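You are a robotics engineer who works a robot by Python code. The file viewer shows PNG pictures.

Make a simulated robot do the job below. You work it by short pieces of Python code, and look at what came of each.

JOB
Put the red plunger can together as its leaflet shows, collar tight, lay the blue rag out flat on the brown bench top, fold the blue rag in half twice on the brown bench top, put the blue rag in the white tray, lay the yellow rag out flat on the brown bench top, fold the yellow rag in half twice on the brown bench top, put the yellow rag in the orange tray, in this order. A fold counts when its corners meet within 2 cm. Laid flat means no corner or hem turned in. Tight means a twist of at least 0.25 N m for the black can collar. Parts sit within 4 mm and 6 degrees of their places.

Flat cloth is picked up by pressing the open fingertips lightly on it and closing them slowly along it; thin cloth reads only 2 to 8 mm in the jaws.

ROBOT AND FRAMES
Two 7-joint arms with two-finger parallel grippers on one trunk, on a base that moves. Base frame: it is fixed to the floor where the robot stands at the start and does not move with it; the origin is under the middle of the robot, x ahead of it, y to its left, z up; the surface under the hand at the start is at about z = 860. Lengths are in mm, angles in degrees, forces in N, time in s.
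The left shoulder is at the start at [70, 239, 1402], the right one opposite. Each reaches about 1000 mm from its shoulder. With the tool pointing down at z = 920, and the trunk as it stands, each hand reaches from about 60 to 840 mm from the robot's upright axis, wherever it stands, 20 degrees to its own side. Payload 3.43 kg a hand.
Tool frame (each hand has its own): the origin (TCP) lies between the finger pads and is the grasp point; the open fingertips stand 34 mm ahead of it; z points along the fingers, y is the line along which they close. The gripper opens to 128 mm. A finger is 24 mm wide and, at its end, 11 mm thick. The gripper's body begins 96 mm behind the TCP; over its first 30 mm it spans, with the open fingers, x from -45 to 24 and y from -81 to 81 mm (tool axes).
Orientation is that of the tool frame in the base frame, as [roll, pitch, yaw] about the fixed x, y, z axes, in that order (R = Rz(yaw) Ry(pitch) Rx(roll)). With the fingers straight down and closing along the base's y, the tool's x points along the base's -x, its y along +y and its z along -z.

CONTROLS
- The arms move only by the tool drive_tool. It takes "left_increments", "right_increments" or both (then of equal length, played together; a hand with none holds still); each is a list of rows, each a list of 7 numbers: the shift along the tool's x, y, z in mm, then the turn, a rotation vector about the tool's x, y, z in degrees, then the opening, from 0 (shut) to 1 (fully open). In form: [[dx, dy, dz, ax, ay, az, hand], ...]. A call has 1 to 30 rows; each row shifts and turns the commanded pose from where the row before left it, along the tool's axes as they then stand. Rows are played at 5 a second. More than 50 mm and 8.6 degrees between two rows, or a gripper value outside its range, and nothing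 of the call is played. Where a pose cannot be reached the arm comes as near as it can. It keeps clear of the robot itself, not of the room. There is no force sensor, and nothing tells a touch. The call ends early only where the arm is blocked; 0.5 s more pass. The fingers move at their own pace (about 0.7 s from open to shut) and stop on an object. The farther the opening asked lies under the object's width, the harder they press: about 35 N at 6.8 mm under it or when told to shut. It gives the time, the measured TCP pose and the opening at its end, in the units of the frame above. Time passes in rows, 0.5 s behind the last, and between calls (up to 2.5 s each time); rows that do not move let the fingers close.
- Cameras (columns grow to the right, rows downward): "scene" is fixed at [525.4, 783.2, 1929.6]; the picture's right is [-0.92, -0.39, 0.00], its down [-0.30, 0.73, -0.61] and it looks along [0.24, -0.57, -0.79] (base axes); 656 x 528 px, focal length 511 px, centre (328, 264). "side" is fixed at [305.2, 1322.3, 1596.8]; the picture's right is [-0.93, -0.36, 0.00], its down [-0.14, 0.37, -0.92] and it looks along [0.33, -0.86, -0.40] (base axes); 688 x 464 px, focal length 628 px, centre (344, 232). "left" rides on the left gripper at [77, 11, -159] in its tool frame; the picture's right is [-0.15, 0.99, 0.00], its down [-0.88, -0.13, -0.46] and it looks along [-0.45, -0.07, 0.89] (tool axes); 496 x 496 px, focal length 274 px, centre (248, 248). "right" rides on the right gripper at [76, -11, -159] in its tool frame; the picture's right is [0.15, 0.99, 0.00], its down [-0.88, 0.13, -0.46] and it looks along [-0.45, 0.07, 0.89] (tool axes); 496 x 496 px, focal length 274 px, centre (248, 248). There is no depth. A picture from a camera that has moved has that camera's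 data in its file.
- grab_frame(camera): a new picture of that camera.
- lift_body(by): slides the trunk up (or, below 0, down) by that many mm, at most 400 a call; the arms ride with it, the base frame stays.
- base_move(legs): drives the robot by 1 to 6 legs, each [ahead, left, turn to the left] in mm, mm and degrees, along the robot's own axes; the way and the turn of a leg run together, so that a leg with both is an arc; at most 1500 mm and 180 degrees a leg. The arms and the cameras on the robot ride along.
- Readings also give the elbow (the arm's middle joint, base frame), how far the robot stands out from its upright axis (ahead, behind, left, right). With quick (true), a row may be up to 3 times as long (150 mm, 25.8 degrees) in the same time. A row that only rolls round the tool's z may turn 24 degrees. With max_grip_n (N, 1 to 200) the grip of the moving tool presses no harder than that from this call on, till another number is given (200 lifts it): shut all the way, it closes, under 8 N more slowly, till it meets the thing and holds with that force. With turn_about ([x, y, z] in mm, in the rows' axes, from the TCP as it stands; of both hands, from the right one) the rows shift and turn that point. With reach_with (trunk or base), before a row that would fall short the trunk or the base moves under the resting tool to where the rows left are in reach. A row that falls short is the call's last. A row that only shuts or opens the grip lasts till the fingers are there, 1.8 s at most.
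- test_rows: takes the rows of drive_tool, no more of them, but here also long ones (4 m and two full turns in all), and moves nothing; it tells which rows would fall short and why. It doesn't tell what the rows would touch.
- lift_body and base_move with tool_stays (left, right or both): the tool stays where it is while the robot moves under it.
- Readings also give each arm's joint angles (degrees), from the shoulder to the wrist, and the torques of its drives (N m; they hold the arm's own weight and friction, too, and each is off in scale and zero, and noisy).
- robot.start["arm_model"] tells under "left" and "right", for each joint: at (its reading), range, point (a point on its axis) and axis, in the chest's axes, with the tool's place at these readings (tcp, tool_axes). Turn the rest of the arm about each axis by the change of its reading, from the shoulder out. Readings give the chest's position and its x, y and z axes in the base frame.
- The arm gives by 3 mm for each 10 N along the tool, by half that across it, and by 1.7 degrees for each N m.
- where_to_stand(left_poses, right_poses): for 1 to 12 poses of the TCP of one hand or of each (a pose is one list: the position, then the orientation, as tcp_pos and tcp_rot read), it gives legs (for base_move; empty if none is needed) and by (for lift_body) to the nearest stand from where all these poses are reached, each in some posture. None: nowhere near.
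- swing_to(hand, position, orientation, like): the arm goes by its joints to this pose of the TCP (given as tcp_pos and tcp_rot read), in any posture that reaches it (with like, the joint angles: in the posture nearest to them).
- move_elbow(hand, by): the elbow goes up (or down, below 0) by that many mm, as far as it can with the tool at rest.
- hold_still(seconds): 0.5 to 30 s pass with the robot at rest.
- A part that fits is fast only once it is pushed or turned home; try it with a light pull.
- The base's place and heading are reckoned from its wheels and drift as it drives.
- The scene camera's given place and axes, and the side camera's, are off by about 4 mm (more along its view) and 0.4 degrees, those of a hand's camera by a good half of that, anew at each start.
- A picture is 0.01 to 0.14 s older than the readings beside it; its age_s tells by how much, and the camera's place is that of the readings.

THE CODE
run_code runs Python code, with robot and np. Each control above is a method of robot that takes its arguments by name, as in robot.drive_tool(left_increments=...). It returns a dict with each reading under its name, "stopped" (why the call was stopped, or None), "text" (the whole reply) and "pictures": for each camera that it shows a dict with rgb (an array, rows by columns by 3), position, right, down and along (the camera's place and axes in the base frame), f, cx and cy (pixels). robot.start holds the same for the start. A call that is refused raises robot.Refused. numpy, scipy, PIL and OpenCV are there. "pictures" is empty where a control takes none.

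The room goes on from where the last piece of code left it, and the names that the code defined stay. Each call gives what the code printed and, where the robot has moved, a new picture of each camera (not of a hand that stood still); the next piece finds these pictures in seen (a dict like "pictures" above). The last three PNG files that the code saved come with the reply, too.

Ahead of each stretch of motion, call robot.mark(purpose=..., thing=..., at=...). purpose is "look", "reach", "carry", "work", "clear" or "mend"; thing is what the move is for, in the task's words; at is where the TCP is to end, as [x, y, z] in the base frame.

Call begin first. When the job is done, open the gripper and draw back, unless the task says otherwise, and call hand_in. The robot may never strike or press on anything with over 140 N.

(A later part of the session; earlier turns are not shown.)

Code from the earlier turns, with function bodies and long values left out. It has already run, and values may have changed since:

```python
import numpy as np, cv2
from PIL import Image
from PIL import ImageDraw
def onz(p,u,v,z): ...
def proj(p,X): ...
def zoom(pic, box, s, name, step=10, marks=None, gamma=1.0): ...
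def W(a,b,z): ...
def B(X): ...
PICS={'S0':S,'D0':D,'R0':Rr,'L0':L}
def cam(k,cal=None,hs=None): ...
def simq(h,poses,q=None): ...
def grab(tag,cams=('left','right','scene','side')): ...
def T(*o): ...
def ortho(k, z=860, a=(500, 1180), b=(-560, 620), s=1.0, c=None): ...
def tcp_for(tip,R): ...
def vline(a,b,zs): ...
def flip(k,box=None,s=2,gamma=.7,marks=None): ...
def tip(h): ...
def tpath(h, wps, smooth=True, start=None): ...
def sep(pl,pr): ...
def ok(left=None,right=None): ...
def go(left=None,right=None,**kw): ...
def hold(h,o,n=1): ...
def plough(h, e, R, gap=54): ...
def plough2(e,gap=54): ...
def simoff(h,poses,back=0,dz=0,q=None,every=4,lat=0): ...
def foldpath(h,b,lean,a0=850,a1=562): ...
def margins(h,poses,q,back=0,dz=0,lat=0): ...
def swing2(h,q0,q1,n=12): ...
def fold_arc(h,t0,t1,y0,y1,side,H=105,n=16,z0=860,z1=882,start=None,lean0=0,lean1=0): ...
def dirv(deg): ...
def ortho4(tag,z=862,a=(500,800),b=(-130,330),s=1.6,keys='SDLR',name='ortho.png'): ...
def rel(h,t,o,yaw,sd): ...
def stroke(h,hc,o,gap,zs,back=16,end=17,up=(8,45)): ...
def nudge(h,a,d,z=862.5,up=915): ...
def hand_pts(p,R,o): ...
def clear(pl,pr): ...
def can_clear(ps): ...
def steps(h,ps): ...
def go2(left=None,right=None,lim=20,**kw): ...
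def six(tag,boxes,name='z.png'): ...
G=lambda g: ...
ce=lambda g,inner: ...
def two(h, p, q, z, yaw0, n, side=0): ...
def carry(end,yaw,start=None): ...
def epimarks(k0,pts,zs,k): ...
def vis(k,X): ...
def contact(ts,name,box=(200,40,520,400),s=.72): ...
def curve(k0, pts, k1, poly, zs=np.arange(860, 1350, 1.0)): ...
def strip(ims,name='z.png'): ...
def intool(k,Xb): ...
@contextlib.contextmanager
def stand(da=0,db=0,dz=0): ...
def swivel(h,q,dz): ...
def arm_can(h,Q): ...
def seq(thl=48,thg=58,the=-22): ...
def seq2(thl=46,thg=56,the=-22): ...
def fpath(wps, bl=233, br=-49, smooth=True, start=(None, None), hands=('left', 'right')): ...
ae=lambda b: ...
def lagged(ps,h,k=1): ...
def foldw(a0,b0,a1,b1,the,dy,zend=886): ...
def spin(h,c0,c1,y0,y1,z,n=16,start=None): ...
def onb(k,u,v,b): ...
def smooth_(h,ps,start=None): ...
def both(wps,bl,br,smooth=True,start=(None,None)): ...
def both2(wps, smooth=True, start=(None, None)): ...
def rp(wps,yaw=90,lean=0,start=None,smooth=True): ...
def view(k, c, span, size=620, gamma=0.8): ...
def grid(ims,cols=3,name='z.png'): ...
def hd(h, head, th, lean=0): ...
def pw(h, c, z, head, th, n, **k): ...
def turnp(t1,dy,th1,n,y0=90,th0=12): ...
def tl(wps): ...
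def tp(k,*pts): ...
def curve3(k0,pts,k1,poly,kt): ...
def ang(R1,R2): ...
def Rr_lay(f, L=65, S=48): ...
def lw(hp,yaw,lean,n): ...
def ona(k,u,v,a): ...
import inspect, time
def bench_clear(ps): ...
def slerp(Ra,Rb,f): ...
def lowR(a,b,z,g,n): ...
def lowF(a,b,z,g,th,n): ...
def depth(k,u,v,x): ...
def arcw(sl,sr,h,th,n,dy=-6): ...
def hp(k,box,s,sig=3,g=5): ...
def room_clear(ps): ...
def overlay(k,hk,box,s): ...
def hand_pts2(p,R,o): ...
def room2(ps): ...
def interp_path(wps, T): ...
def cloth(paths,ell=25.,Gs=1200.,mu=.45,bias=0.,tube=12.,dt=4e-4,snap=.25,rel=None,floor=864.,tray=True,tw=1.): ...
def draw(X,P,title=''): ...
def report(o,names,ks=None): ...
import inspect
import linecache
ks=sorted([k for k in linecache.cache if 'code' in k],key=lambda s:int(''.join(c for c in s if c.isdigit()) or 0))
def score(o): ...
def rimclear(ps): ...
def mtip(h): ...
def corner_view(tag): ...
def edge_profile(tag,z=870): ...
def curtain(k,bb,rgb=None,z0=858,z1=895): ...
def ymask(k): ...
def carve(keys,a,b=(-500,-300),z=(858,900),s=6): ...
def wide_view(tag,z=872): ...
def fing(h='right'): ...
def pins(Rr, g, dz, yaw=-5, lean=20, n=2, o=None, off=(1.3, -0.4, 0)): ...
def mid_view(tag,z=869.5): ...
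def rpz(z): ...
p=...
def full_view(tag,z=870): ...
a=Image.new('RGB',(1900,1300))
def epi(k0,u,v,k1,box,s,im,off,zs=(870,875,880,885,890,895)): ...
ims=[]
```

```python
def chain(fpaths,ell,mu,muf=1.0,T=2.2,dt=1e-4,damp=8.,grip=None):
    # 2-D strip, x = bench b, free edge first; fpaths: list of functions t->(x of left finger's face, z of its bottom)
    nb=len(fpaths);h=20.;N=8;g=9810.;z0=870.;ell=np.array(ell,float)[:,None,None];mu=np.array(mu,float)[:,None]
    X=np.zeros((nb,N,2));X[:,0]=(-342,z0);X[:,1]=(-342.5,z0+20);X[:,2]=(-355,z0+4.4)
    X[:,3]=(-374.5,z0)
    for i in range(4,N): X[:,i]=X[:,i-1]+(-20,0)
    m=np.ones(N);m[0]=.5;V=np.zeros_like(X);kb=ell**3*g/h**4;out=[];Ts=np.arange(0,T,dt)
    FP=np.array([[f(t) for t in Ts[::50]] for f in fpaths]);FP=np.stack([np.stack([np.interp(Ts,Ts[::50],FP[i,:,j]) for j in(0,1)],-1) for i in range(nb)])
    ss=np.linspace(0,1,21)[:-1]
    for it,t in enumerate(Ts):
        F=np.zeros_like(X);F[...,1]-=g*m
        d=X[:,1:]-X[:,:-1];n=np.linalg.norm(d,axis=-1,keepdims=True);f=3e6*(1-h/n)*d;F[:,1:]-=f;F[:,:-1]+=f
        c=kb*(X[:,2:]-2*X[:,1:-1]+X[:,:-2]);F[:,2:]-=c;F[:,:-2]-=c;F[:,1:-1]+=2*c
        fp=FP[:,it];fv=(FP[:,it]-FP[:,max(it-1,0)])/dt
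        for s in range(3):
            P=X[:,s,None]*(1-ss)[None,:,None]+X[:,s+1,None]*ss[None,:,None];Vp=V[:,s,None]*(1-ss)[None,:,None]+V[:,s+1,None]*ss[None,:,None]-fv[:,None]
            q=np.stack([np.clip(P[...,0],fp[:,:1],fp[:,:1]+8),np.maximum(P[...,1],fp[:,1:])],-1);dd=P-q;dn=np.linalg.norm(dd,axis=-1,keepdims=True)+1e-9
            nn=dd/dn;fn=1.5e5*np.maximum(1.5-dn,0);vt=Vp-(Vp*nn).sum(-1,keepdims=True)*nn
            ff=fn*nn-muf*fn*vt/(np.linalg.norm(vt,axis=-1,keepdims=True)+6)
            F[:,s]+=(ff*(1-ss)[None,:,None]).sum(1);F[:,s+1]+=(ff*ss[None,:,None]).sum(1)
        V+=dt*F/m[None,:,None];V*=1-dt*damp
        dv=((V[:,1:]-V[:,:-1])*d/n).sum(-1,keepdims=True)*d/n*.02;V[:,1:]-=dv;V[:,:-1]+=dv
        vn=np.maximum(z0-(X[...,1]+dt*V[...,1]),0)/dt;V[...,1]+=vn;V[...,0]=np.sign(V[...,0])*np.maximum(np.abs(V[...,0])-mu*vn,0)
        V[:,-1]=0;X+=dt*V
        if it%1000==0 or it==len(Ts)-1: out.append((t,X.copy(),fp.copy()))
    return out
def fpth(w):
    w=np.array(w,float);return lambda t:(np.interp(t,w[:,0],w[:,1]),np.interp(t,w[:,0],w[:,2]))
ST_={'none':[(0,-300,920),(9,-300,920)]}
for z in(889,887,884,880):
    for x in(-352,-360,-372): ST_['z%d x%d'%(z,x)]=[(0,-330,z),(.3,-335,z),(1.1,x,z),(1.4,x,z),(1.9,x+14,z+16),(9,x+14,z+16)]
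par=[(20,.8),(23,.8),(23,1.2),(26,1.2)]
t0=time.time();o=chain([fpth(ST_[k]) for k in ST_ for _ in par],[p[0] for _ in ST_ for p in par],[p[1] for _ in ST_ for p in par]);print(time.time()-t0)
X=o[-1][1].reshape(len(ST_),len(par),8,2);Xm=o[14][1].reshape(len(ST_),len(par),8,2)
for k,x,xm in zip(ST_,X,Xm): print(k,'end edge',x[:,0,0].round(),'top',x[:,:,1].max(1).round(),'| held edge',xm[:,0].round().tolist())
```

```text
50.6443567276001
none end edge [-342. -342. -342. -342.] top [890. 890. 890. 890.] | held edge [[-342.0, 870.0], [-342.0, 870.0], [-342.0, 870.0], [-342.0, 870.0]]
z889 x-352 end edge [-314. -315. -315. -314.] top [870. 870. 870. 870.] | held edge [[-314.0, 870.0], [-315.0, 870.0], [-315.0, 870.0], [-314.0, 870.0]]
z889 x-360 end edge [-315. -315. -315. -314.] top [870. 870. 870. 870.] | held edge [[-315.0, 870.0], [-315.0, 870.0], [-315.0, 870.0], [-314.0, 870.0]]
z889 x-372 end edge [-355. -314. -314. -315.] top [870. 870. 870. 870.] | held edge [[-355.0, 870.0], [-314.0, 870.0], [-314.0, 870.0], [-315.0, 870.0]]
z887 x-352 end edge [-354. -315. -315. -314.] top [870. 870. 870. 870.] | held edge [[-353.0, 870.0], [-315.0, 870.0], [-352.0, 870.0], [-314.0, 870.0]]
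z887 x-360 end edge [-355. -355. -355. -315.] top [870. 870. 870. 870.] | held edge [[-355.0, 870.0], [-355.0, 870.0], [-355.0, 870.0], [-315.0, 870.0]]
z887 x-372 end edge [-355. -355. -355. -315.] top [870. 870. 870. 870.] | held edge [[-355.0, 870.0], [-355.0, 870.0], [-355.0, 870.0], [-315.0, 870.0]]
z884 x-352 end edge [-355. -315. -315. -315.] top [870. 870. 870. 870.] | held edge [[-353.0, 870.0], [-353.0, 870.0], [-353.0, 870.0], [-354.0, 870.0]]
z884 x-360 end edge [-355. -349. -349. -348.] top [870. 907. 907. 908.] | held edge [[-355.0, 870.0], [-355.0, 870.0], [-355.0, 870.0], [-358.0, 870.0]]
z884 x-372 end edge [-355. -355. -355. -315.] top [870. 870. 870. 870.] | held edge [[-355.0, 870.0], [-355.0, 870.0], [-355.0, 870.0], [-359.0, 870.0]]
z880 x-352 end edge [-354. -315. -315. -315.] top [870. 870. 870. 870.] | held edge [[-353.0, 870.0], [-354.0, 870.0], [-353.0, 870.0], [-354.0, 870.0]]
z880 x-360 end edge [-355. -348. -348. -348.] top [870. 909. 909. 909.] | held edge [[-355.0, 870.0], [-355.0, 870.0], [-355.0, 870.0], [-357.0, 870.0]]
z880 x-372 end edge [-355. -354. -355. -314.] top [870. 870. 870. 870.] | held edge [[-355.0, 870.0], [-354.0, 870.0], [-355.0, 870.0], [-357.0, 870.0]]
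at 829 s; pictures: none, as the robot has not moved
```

```python
ST_={}
for s in(.25,.6):
    for zc in(894,892,890.5,889,887.5):
        ST_['s%.2f z%.1f'%(s,zc)]=[(0,-330,zc+12.5*s),(.2,-334,zc+8.5*s),(1.0,-357,zc-14.5*s),(1.3,-357,zc-14.5*s),(1.7,-350,zc+14),(9,-350,zc+14)]
par=[(20,.8),(23,.8),(23,1.2),(26,1.2)]
t0=time.time();o=chain([fpth(ST_[k]) for k in ST_ for _ in par],[p[0] for _ in ST_ for p in par],[p[1] for _ in ST_ for p in par],T=2.0);print(time.time()-t0)
X=o[-1][1].reshape(len(ST_),len(par),8,2);Xm=o[13][1].reshape(len(ST_),len(par),8,2)
for k,x,xm in zip(ST_,X,Xm): print(k,'end edge',x[:,0,0].round(),'top',x[:,:,1].max(1).round(),'| held edge',xm[:,0,0].round(),xm[:,1].round().tolist())
```

```text
37.3026807308197
s0.25 z894.0 end edge [-342. -342. -342. -342.] top [890. 890. 890. 890.] | held edge [-342. -342. -342. -342.] [[-340.0, 890.0], [-340.0, 890.0], [-340.0, 890.0], [-339.0, 890.0]]
s0.25 z892.0 end edge [-346. -345. -345. -315.] top [889. 889. 889. 870.] | held edge [-347. -346. -346. -315.] [[-351.0, 890.0], [-350.0, 889.0], [-350.0, 889.0], [-335.0, 870.0]]
s0.25 z890.5 end edge [-342. -352. -352. -314.] top [890. 906. 907. 870.] | held edge [-349. -355. -355. -348.] [[-352.0, 890.0], [-359.0, 889.0], [-359.0, 889.0], [-351.0, 890.0]]
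s0.25 z889.0 end edge [-355. -315. -353. -315.] top [870. 870. 908. 870.] | held edge [-355. -315. -355. -315.] [[-359.0, 889.0], [-335.0, 870.0], [-359.0, 889.0], [-335.0, 870.0]]
s0.25 z887.5 end edge [-315. -354. -353. -353.] top [870. 907. 908. 909.] | held edge [-355. -355. -355. -355.] [[-360.0, 889.0], [-360.0, 889.0], [-360.0, 889.0], [-360.0, 889.0]]
s0.60 z894.0 end edge [-315. -315. -315. -342.] top [870. 870. 870. 890.] | held edge [-315. -315. -315. -342.] [[-335.0, 870.0], [-335.0, 870.0], [-335.0, 870.0], [-339.0, 890.0]]
s0.60 z892.0 end edge [-315. -314. -314. -314.] top [870. 870. 870. 870.] | held edge [-315. -314. -314. -314.] [[-335.0, 870.0], [-334.0, 870.0], [-334.0, 870.0], [-334.0, 870.0]]
s0.60 z890.5 end edge [-355. -352. -352. -315.] top [870. 907. 907. 870.] | held edge [-355. -355. -355. -315.] [[-361.0, 889.0], [-361.0, 889.0], [-361.0, 889.0], [-335.0, 870.0]]
s0.60 z889.0 end edge [-314. -353. -353. -353.] top [870. 908. 908. 909.] | held edge [-355. -355. -355. -355.] [[-362.0, 889.0], [-362.0, 889.0], [-362.0, 889.0], [-362.0, 889.0]]
s0.60 z887.5 end edge [-353. -354. -353. -353.] top [905. 907. 908. 908.] | held edge [-355. -355. -355. -355.] [[-363.0, 888.0], [-363.0, 888.0], [-363.0, 888.0], [-363.0, 888.0]]
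at 829 s; pictures: none, as the robot has not moved
```

```python
src=inspect.getsource(chain).replace('def chain(fpaths,ell,mu,muf=1.0,','def chain2(fpaths,ell,mu,muf,h,tilt,wid=16,')
src=src.replace("h=20.;N=8","h=np.array(h,float)[:,None,None];muf=np.array(muf,float)[:,None,None];N=7")
src=src.replace("""X[:,0]=(-342,z0);X[:,1]=(-342.5,z0+20);X[:,2]=(-355,z0+4.4)
    X[:,3]=(-374.5,z0)
    for i in range(4,N): X[:,i]=X[:,i-1]+(-20,0)""","""hh=h[:,0,0];tl=np.radians(np.array(tilt,float));X[:,0]=(-342,z0);X[:,1]=X[:,0]+np.stack([-hh*np.sin(tl),hh*np.cos(tl)],-1)
    X[:,2]=X[:,1]+np.stack([-hh*np.cos(.9),-hh*np.sin(.9)],-1);dz=X[:,2,1]-z0;X[:,3]=X[:,2]+np.stack([-np.sqrt(hh**2-dz**2),-dz],-1)
    for i in range(4,N): X[:,i]=X[:,i-1]+np.stack([-hh,0*hh],-1)""").replace("fp[:,:1]+8)","fp[:,:1]+wid)").replace("ss=np.linspace(0,1,21)[:-1]","ss=np.linspace(0,1,15)[:-1]").replace("1.5e5*","2e5*")
exec(src)
ST_={}
for s,zc,L in((.6,898,25),(.45,897,30),(.8,899,21)):
    ST_['s%.2f'%s]=[(0,-338,zc+7*s),(.2,-341,zc+4*s),(1.3,-345-L,zc-L*s),(1.5,-345-L,zc-L*s),(1.8,-340-L,zc+14),(9,-340-L,zc+14)]
par=[(23,mu,mf,h,tl) for h in(20,25) for mu in(.8,1.2) for mf in(.6,1.2) for tl in(0,9)]
t0=time.time();c=lambda j:[p[j] for _ in ST_ for p in par]
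o=chain2([fpth(ST_[k]) for k in ST_ for _ in par],c(0),c(1),c(2),c(3),c(4),T=2.1);print(time.time()-t0)
X=o[-1][1].reshape(len(ST_),len(par),7,2)
print([p[1:] for p in par])
for k,x in zip(ST_,X): print(k,'end edge',x[:,0,0].round().astype(int),'top',x[:,:,1].max(1).round().astype(int))
print('start',o[2][1][:len(par),1].round().tolist())
```

```text
38.63900828361511
[(0.8, 0.6, 20, 0), (0.8, 0.6, 20, 9), (0.8, 1.2, 20, 0), (0.8, 1.2, 20, 9), (1.2, 0.6, 20, 0), (1.2, 0.6, 20, 9), (1.2, 1.2, 20, 0), (1.2, 1.2, 20, 9), (0.8, 0.6, 25, 0), (0.8, 0.6, 25, 9), (0.8, 1.2, 25, 0), (0.8, 1.2, 25, 9), (1.2, 0.6, 25, 0), (1.2, 0.6, 25, 9), (1.2, 1.2, 25, 0), (1.2, 1.2, 25, 9)]
s0.60 end edge [-342 -317 -342 -317 -342 -317 -342 -317 -345 -345 -307 -317 -345 -345
 -307 -317] top [890 870 890 870 890 870 890 870 919 920 870 898 919 920 870 898]
s0.45 end edge [-342 -317 -342 -317 -342 -317 -342 -317 -392 -361 -350 -348 -391 -311
 -351 -347] top [890 870 890 870 890 870 890 870 894 870 916 919 895 870 916 919]
s0.80 end edge [-314 -317 -314 -317 -314 -317 -314 -317 -323 -340 -321 -322 -323 -340
 -321 -321] top [870 870 870 870 870 870 870 870 922 920 920 921 922 920 920 919]
start [[-339.0, 890.0], [-343.0, 890.0], [-339.0, 890.0], [-343.0, 890.0], [-339.0, 890.0], [-343.0, 890.0], [-339.0, 890.0], [-343.0, 890.0], [-341.0, 895.0], [-344.0, 895.0], [-341.0, 895.0], [-344.0, 895.0], [-341.0, 895.0], [-344.0, 895.0], [-341.0, 895.0], [-344.0, 895.0]]
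at 829 s; pictures: none, as the robot has not moved
```

```python
p1=tpath('right',[pins((940,-345,901),50,0,n=1),pins((948,-335,901),3,0,n=3)],smooth=False)
p2=tpath('right',[pins((949,-339,897),3,0,n=1),pins((949,-347,892),3,0,n=2),pins((949,-357,885.8),3,0,n=4)],start=p1[-1],smooth=False)
p=p1+p2
Q,e,m=simq('right',p);print(round(e,1),Q[:,3].round(),room2(p))
robot.mark(purpose='mend',thing='yellow rag: open the pleat in its top corner',at=[float(x) for x in p[-1][0]])
r=go2(None,p)
grab(225);print(fing())
full_view(225)
```

```text
0.1 [52. 50. 49. 47. 45. 44. 43. 42. 41. 41. 40.] ([39, 37, 35, 33, 34, 34, 35, 36, 36, 37, 37], 117)
clear 515 can 107 [(np.float64(8.7), np.float64(0.0))]
t 831.8 stopped None
  left [790.9, 180.9, 1109.2] bench [ 750.2  309.  1109.2] [-179.9, 34.5, 81.0] gap 50.0 q [53.1, 35.1, -41.9, 104.4, 85.1, -90.3, -34.1] elb [ 531.  657. 1162.]
  right [878.0, -507.5, 923.1] bench [ 949.7 -355.6  923.1] [179.7, 19.9, 165.9] gap 2.6 q [61.0, 38.5, -54.3, 39.9, 63.4, -62.8, 0.2] elb [ 533. -297. 1203.]
  err right [ 2.2 -0.6  1.2] [0.29 0.08 0.5 ] tq [29.45, 10.64, 5.06, 3.34, -0.07, 0.76, -0.03]
[array([ 950.1, -354.2,  887.1]), array([ 949.9, -356.8,  887. ])]
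at 832 s; pictures: scene, right, side, z.png
```

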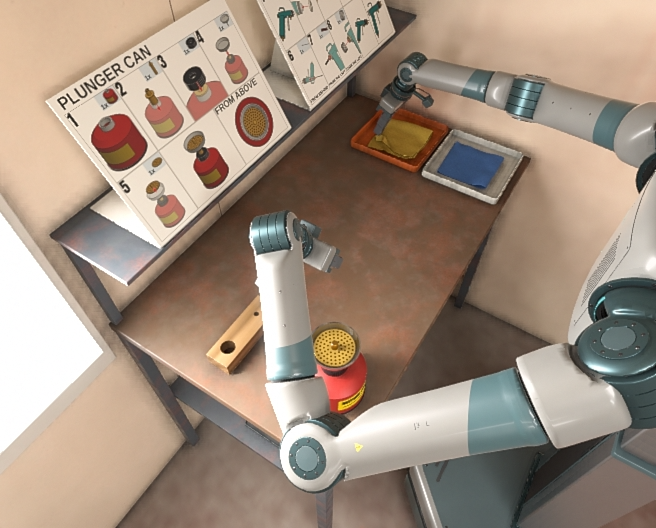

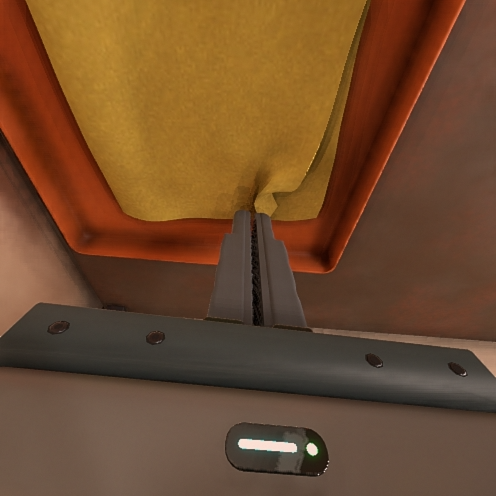

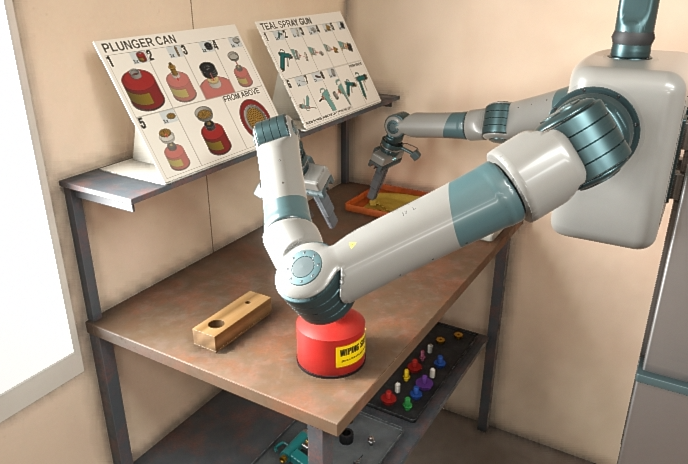

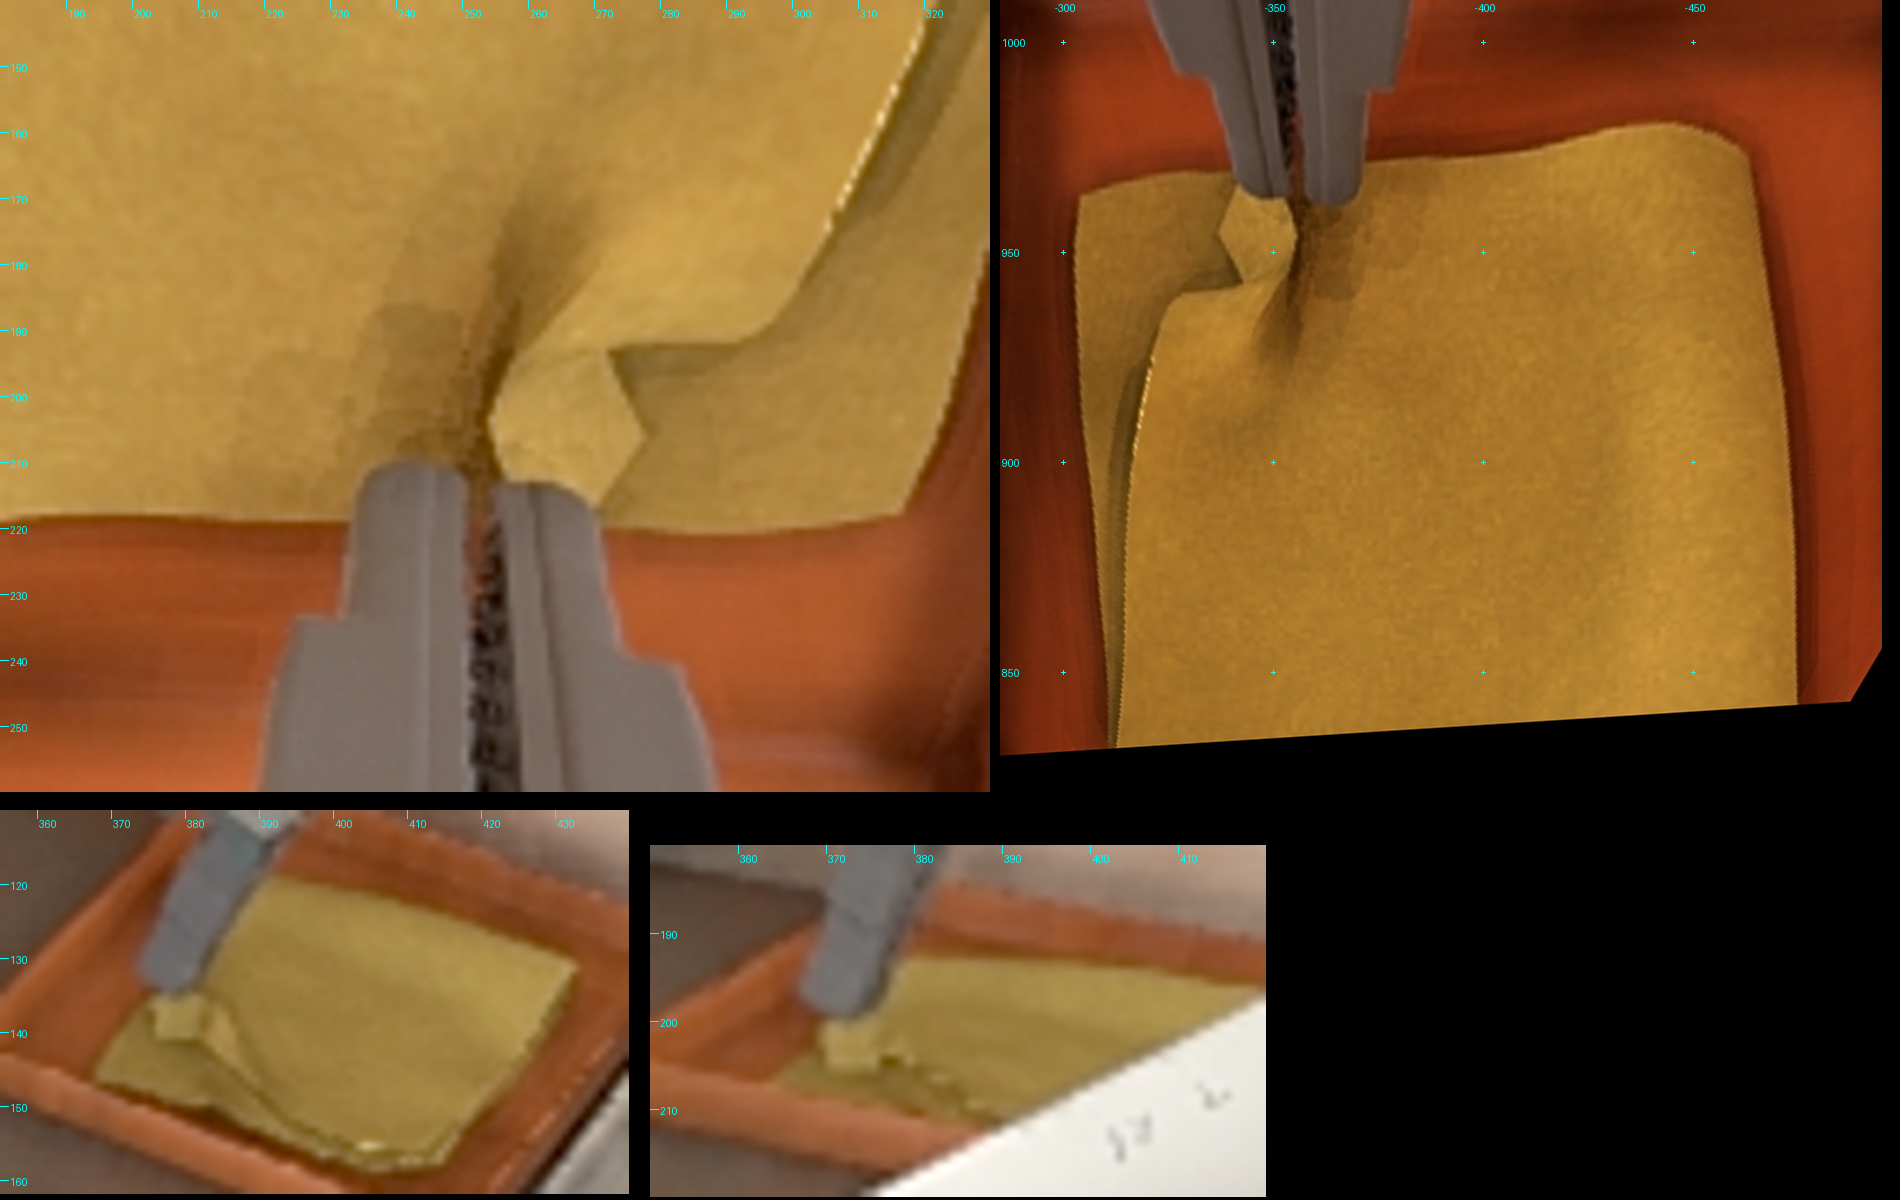

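```python
p=lagged(tpath('right',[pins((951,-352,893),3,0,n=2),pins((948,-360,899),26,0,n=2),pins((944,-366,900),38,0,n=1)],smooth=False),'right')
r=go2(None,p)
grab(226);print(fing())
full_view(226)
```

```text
clear 542 can 107 [(np.float64(4.5), np.float64(0.0))]
t 833.4 stopped None
  left [790.8, 180.9, 1109.3] bench [ 750.1  308.9 1109.3] [-179.9, 34.5, 81.0] gap 50.0 q [53.1, 35.1, -41.9, 104.4, 85.1, -90.3, -34.1] elb [ 531.  657. 1162.]
  right [874.3, -499.8, 934.7] bench [ 944.8 -348.6  934.7] [179.8, 19.8, 166.0] gap 38.0 q [60.5, 40.3, -54.5, 45.6, 62.4, -65.0, 4.1] elb [ 525. -306. 1203.]
  err right [ 0.8 -2.  -1.4] [0.2  0.18 0.57] tq [28.21, 11.58, 6.47, 3.79, -0.05, 0.53, -0.06]
[array([ 946.5, -329.6,  898.7]), array([ 943.6, -367.5,  898.6])]
at 833 s; pictures: scene, right, side, z.png
```

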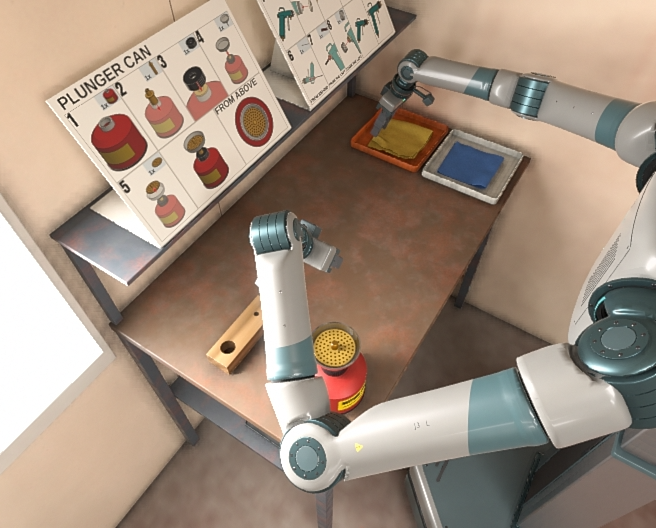

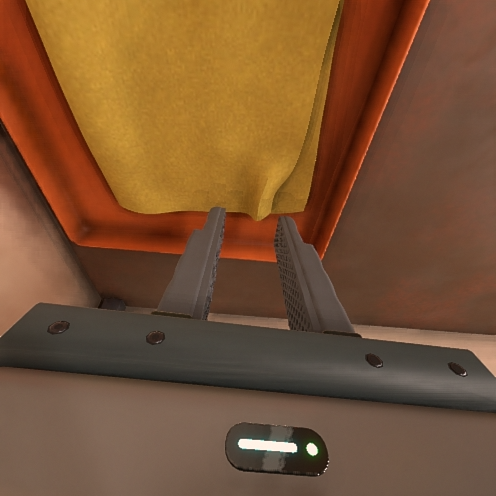

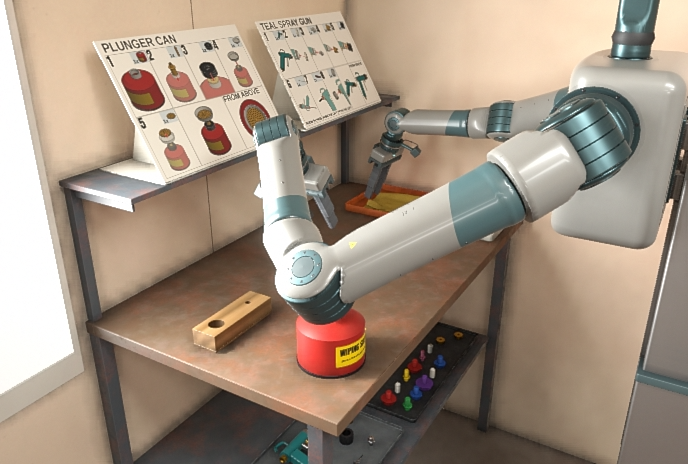

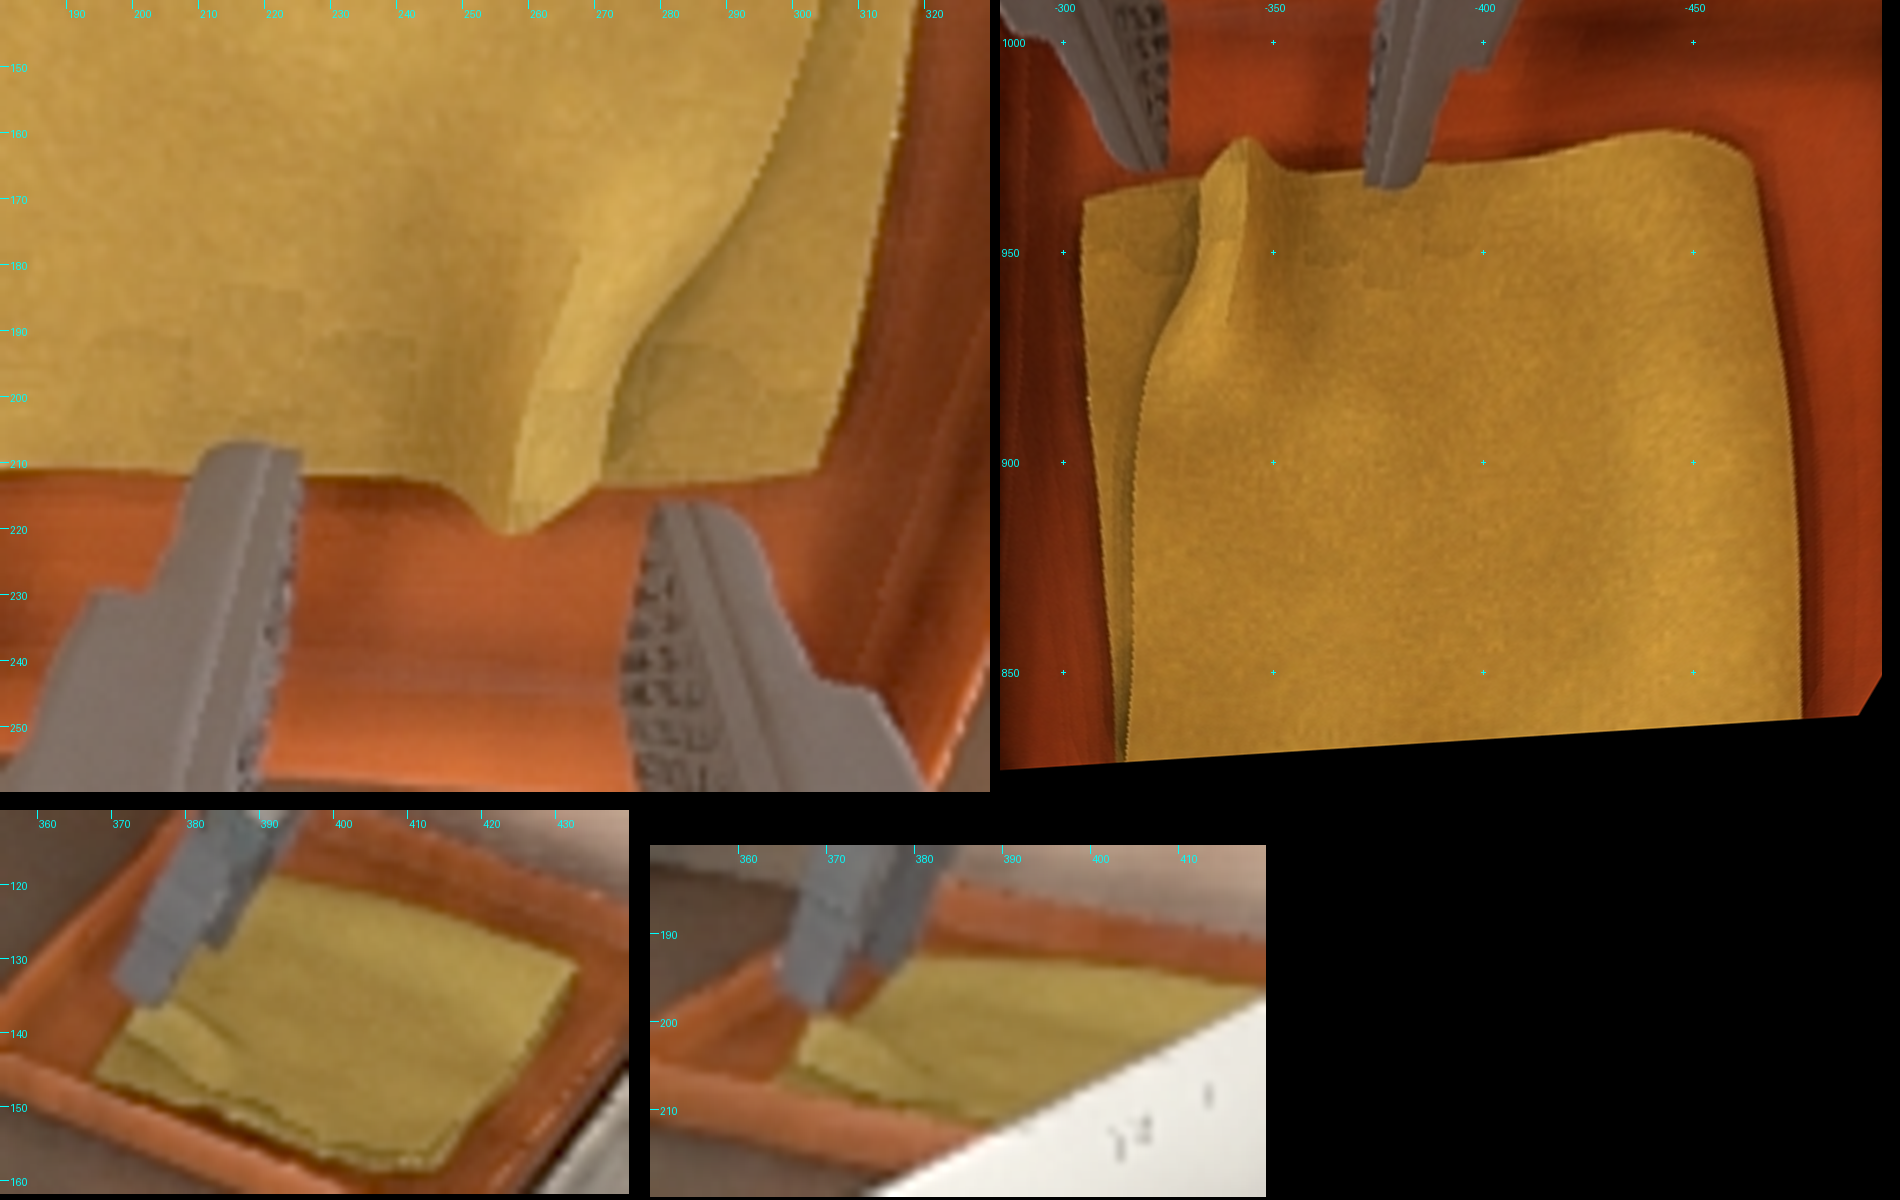

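```python
ST_={ # model frame: edge at -342, ridge near -354, top about 886; x is the right end of the 16 mm wide fingertips
'press':[(0,-362,892),(.2,-362,890),(1.1,-362,872.5),(1.6,-344,872),(1.9,-340,890),(9,-340,890)],
'right3':[(0,-360,892),(.2,-360,890),(.9,-366,878),(1.1,-364,874),(1.6,-344,872),(1.9,-340,890),(9,-340,890)],
'right7':[(0,-358,892),(.2,-358,890),(.9,-369,879),(1.1,-366,875),(1.6,-344,872),(1.9,-340,890),(9,-340,890)],
'right7up':[(0,-358,892),(.2,-358,890),(.9,-368,882),(1.2,-362,886),(1.5,-360,874),(1.7,-346,872),(1.9,-340,890),(9,-340,890)]}
par=[(23,mu,mf,20,tl) for mu in(1.2,1.7,2.3) for mf in(.6,1.2) for tl in(28,36)]
t0=time.time();c=lambda j:[p[j] for _ in ST_ for p in par]
o=chain2([fpth(ST_[k]) for k in ST_ for _ in par],c(0),c(1),c(2),c(3),c(4),T=2.2);print(time.time()-t0)
X=o[-1][1].reshape(len(ST_),len(par),7,2)
print([p[1:] for p in par])
print('start',o[2][1][:len(par),0,0].round().tolist(),o[2][1][:len(par),1].round().tolist())
for k,x in zip(ST_,X): print(k,'end edge',x[:,0,0].round().astype(int),'top',x[:,:,1].max(1).round().astype(int))
```

```text
40.24927639961243
[(1.2, 0.6, 20, 28), (1.2, 0.6, 20, 36), (1.2, 1.2, 20, 28), (1.2, 1.2, 20, 36), (1.7, 0.6, 20, 28), (1.7, 0.6, 20, 36), (1.7, 1.2, 20, 28), (1.7, 1.2, 20, 36), (2.3, 0.6, 20, 28), (2.3, 0.6, 20, 36), (2.3, 1.2, 20, 28), (2.3, 1.2, 20, 36)]
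start [-324.0, -326.0, -324.0, -326.0, -324.0, -326.0, -324.0, -326.0, -324.0, -326.0, -324.0, -326.0] [[-344.0, 870.0], [-346.0, 870.0], [-344.0, 870.0], [-346.0, 870.0], [-344.0, 870.0], [-346.0, 870.0], [-344.0, 870.0], [-346.0, 870.0], [-344.0, 870.0], [-346.0, 870.0], [-344.0, 870.0], [-346.0, 870.0]]
press end edge [-324 -326 -324 -326 -324 -326 -324 -326 -324 -326 -324 -326] top [870 870 870 870 870 870 870 870 870 870 870 870]
right3 end edge [-324 -326 -324 -326 -324 -326 -324 -326 -324 -326 -324 -326] top [870 870 870 870 870 870 870 870 870 870 870 870]
right7 end edge [-324 -326 -324 -326 -324 -326 -324 -326 -324 -326 -324 -326] top [870 870 870 870 870 870 870 870 870 870 870 870]
right7up end edge [-324 -326 -324 -326 -324 -326 -324 -326 -324 -326 -324 -326] top [870 870 870 870 870 870 870 870 870 870 870 870]
at 833 s; pictures: none, as the robot has not moved
```

```python
p1=tpath('right',[pins((949,-343,892),3,0,n=3)],smooth=False)
p2=tpath('right',[pins((950,-345,886),3,0,n=1),pins((950,-350,879),3,0,n=3),pins((950,-349,874),3,0,n=2)],start=p1[-1],smooth=False)
p=p1+p2
r=go2(None,p)
grab(227);print(fing())
full_view(227)
```

```text
clear 537 can 107 [(np.float64(6.4), np.float64(0.0))]
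t 835.8 stopped None
  left [790.9, 181.0, 1109.2] bench [ 750.2  309.1 1109.2] [-179.9, 34.5, 81.0] gap 50.0 q [53.1, 35.1, -41.9, 104.4, 85.1, -90.3, -34.1] elb [ 531.  657. 1162.]
  right [879.6, -501.2, 910.4] bench [ 950.3 -349.2  910.4] [179.8, 19.8, 166.0] gap 2.8 q [60.3, 37.3, -54.0, 39.0, 62.7, -62.1, 0.4] elb [ 537. -290. 1197.]
  err right [ 1.8 -2.1  0.3] [0.2  0.18 0.57] tq [28.96, 10.33, 4.88, 3.47, -0.13, 0.72, -0.03]
[array([ 950.6, -347.7,  874.3]), array([ 950.4, -350.4,  874.3])]
at 836 s; pictures: scene, right, side, z.png
```

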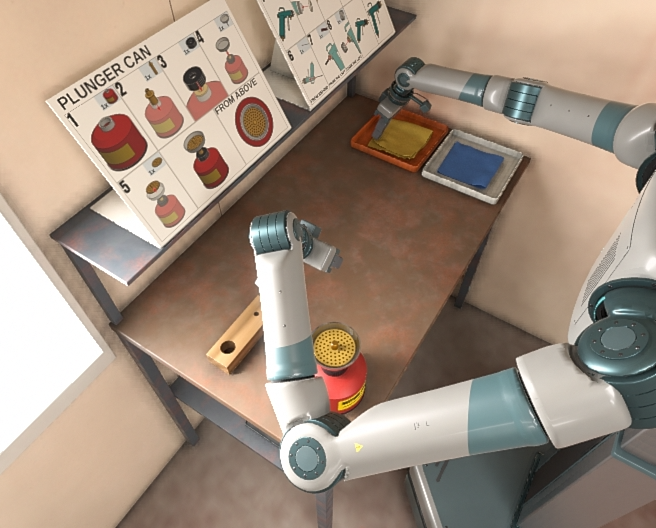

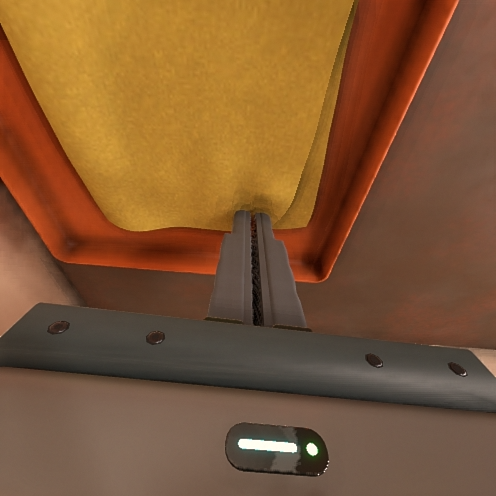

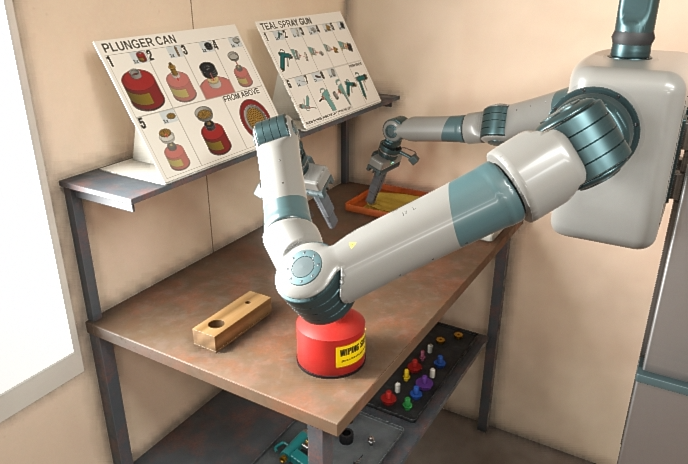

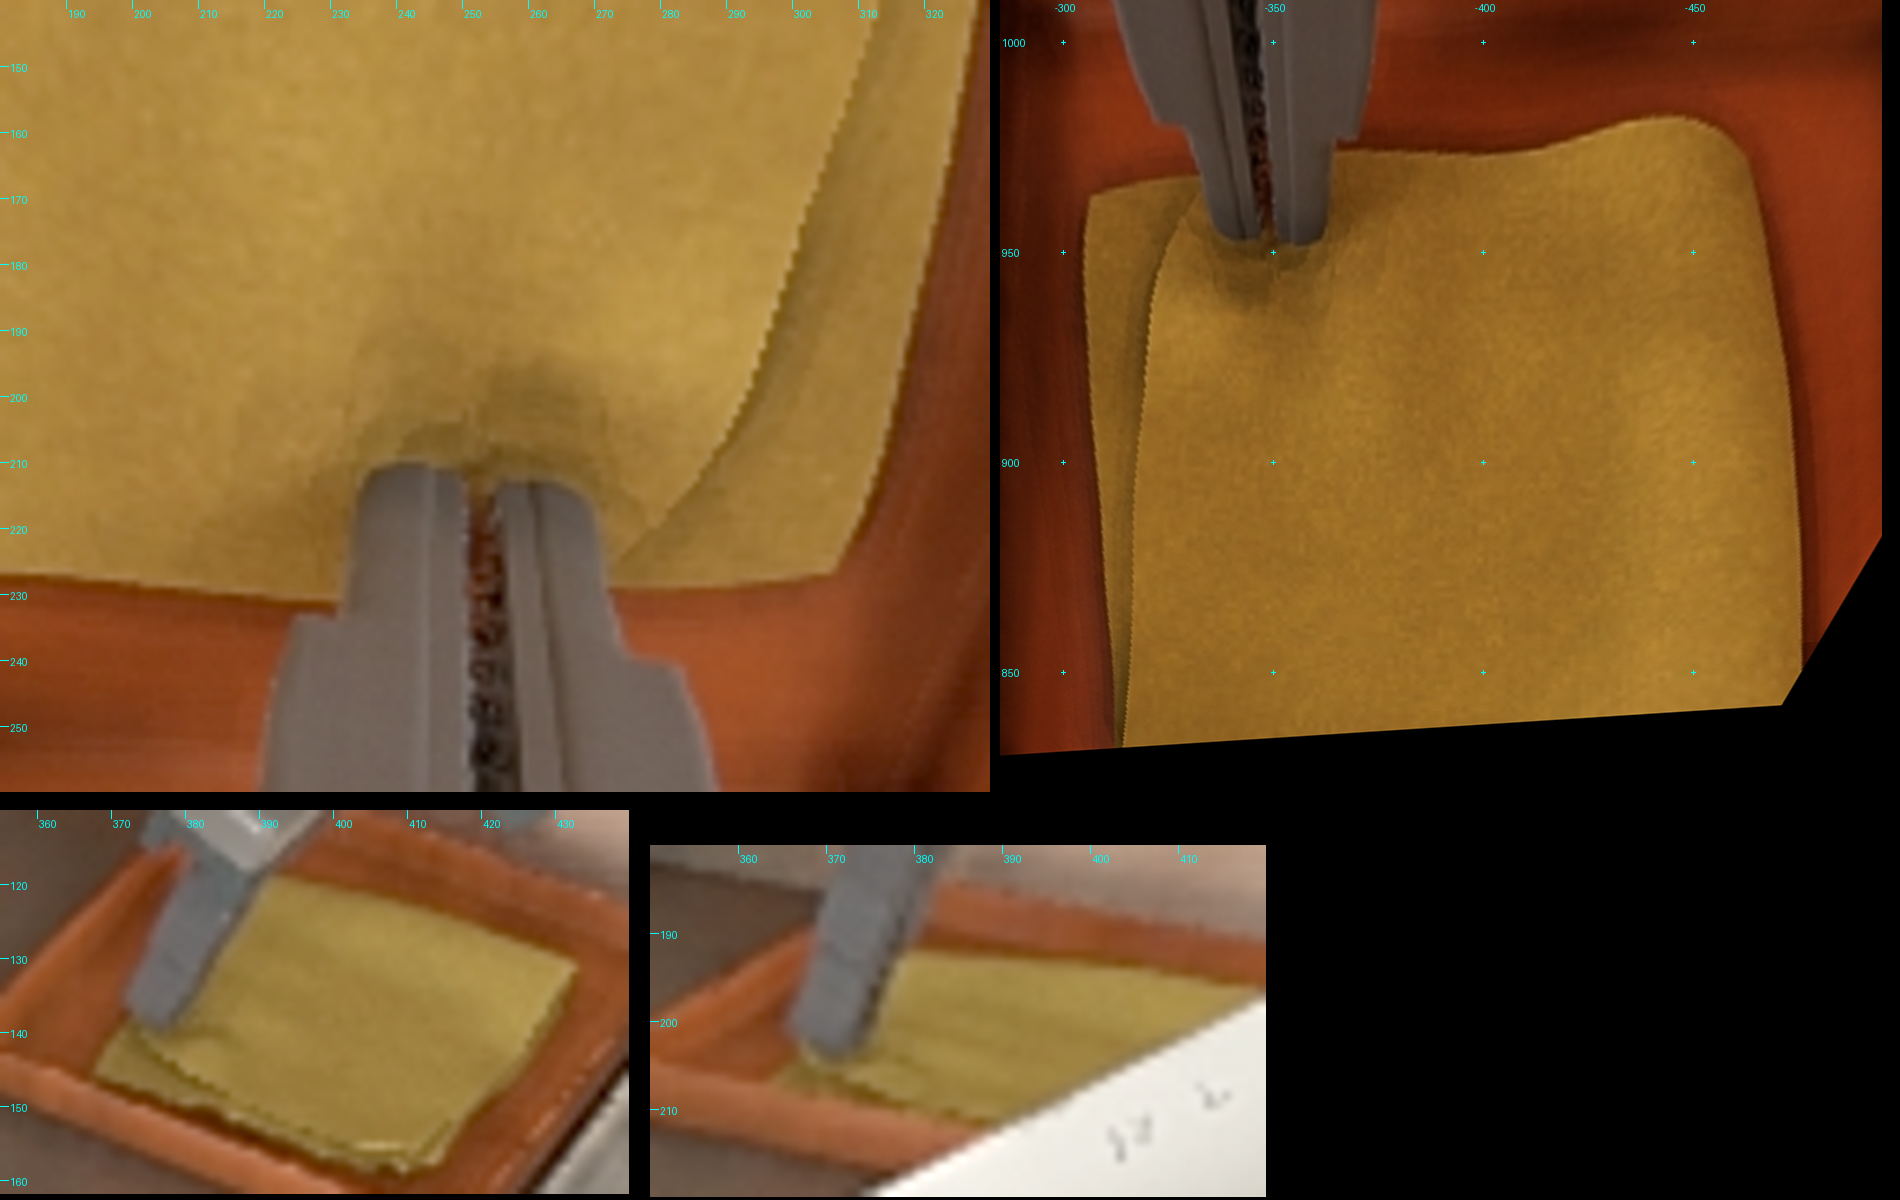

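```python
ims=[view(k,(962,-335,872),56,size=620,gamma=.7) for k in('R224','R225','R226','R227','S226','D226')]
grid(ims,3,'z.png')
```

```text
at 836 s; pictures: z.png
```

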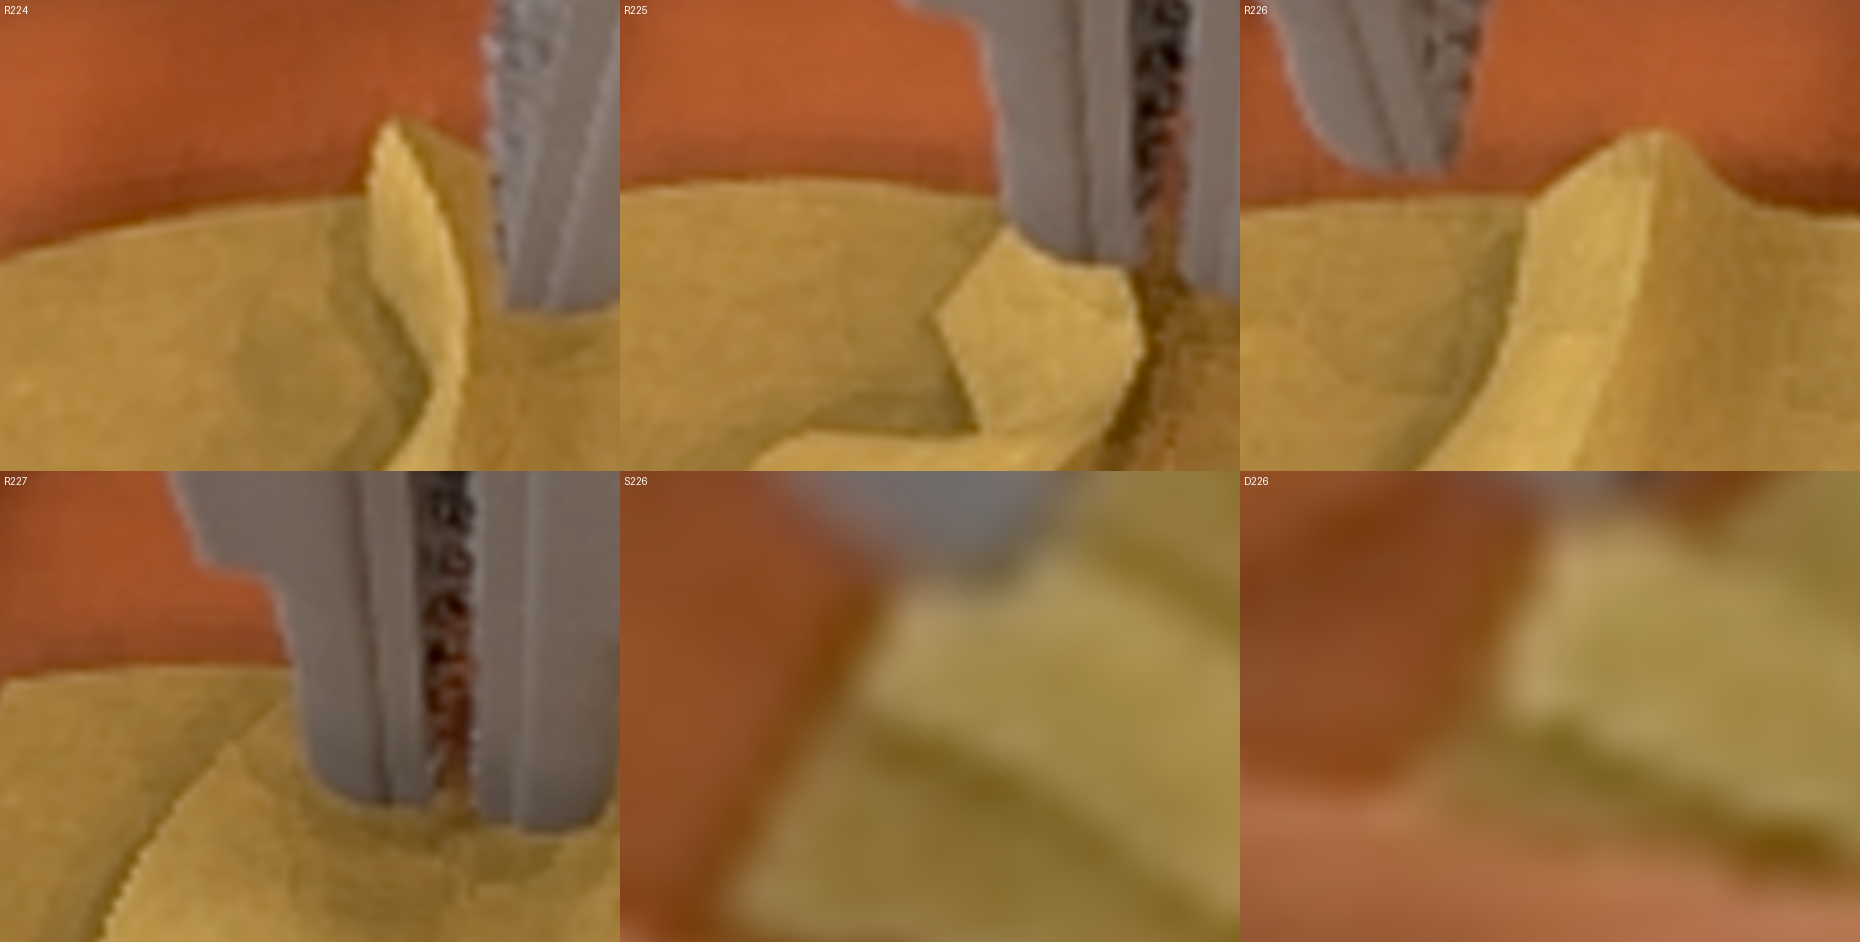

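```python
p=tpath('right',[pins((958,-346,873),3,0,n=2),pins((961,-339,871.7),3,0,n=2),pins((962,-328,871.3),3,0,n=3),pins((962,-320,871.5),3,0,n=2)])
print(room2(p))
robot.mark(purpose='work',thing='yellow rag: smooth its top corner out',at=[float(x) for x in p[-1][0]])
r=go2(None,p)
grab(228);print(fing())
full_view(228)
```

```text
([39, 35, 33, 31, 31, 31, 30, 30, 30, 30], 126)
clear 517 can 107 [(np.float64(4.3), np.float64(0.0))]
t 838.2 stopped None
  left [791.0, 181.2, 1109.3] bench [ 750.2  309.3 1109.3] [-179.9, 34.5, 81.0] gap 50.0 q [53.3, 35.1, -41.9, 104.4, 85.2, -90.4, -33.9] elb [ 526.  657. 1156.]
  right [895.2, -475.2, 908.2] bench [ 961.4 -320.9  908.2] [179.8, 19.8, 165.9] gap 2.8 q [61.8, 35.7, -58.1, 39.4, 63.5, -61.4, 3.9] elb [ 550. -278. 1198.]
  err right [ 0.9 -2.9  0.6] [0.2  0.18 0.47] tq [29.52, 10.32, 5.2, 3.89, -0.21, 0.49, 0.06]
[array([ 961.7, -319.4,  872.1]), array([ 961.5, -322.2,  872.1])]
at 838 s; pictures: scene, right, side, z.png
```

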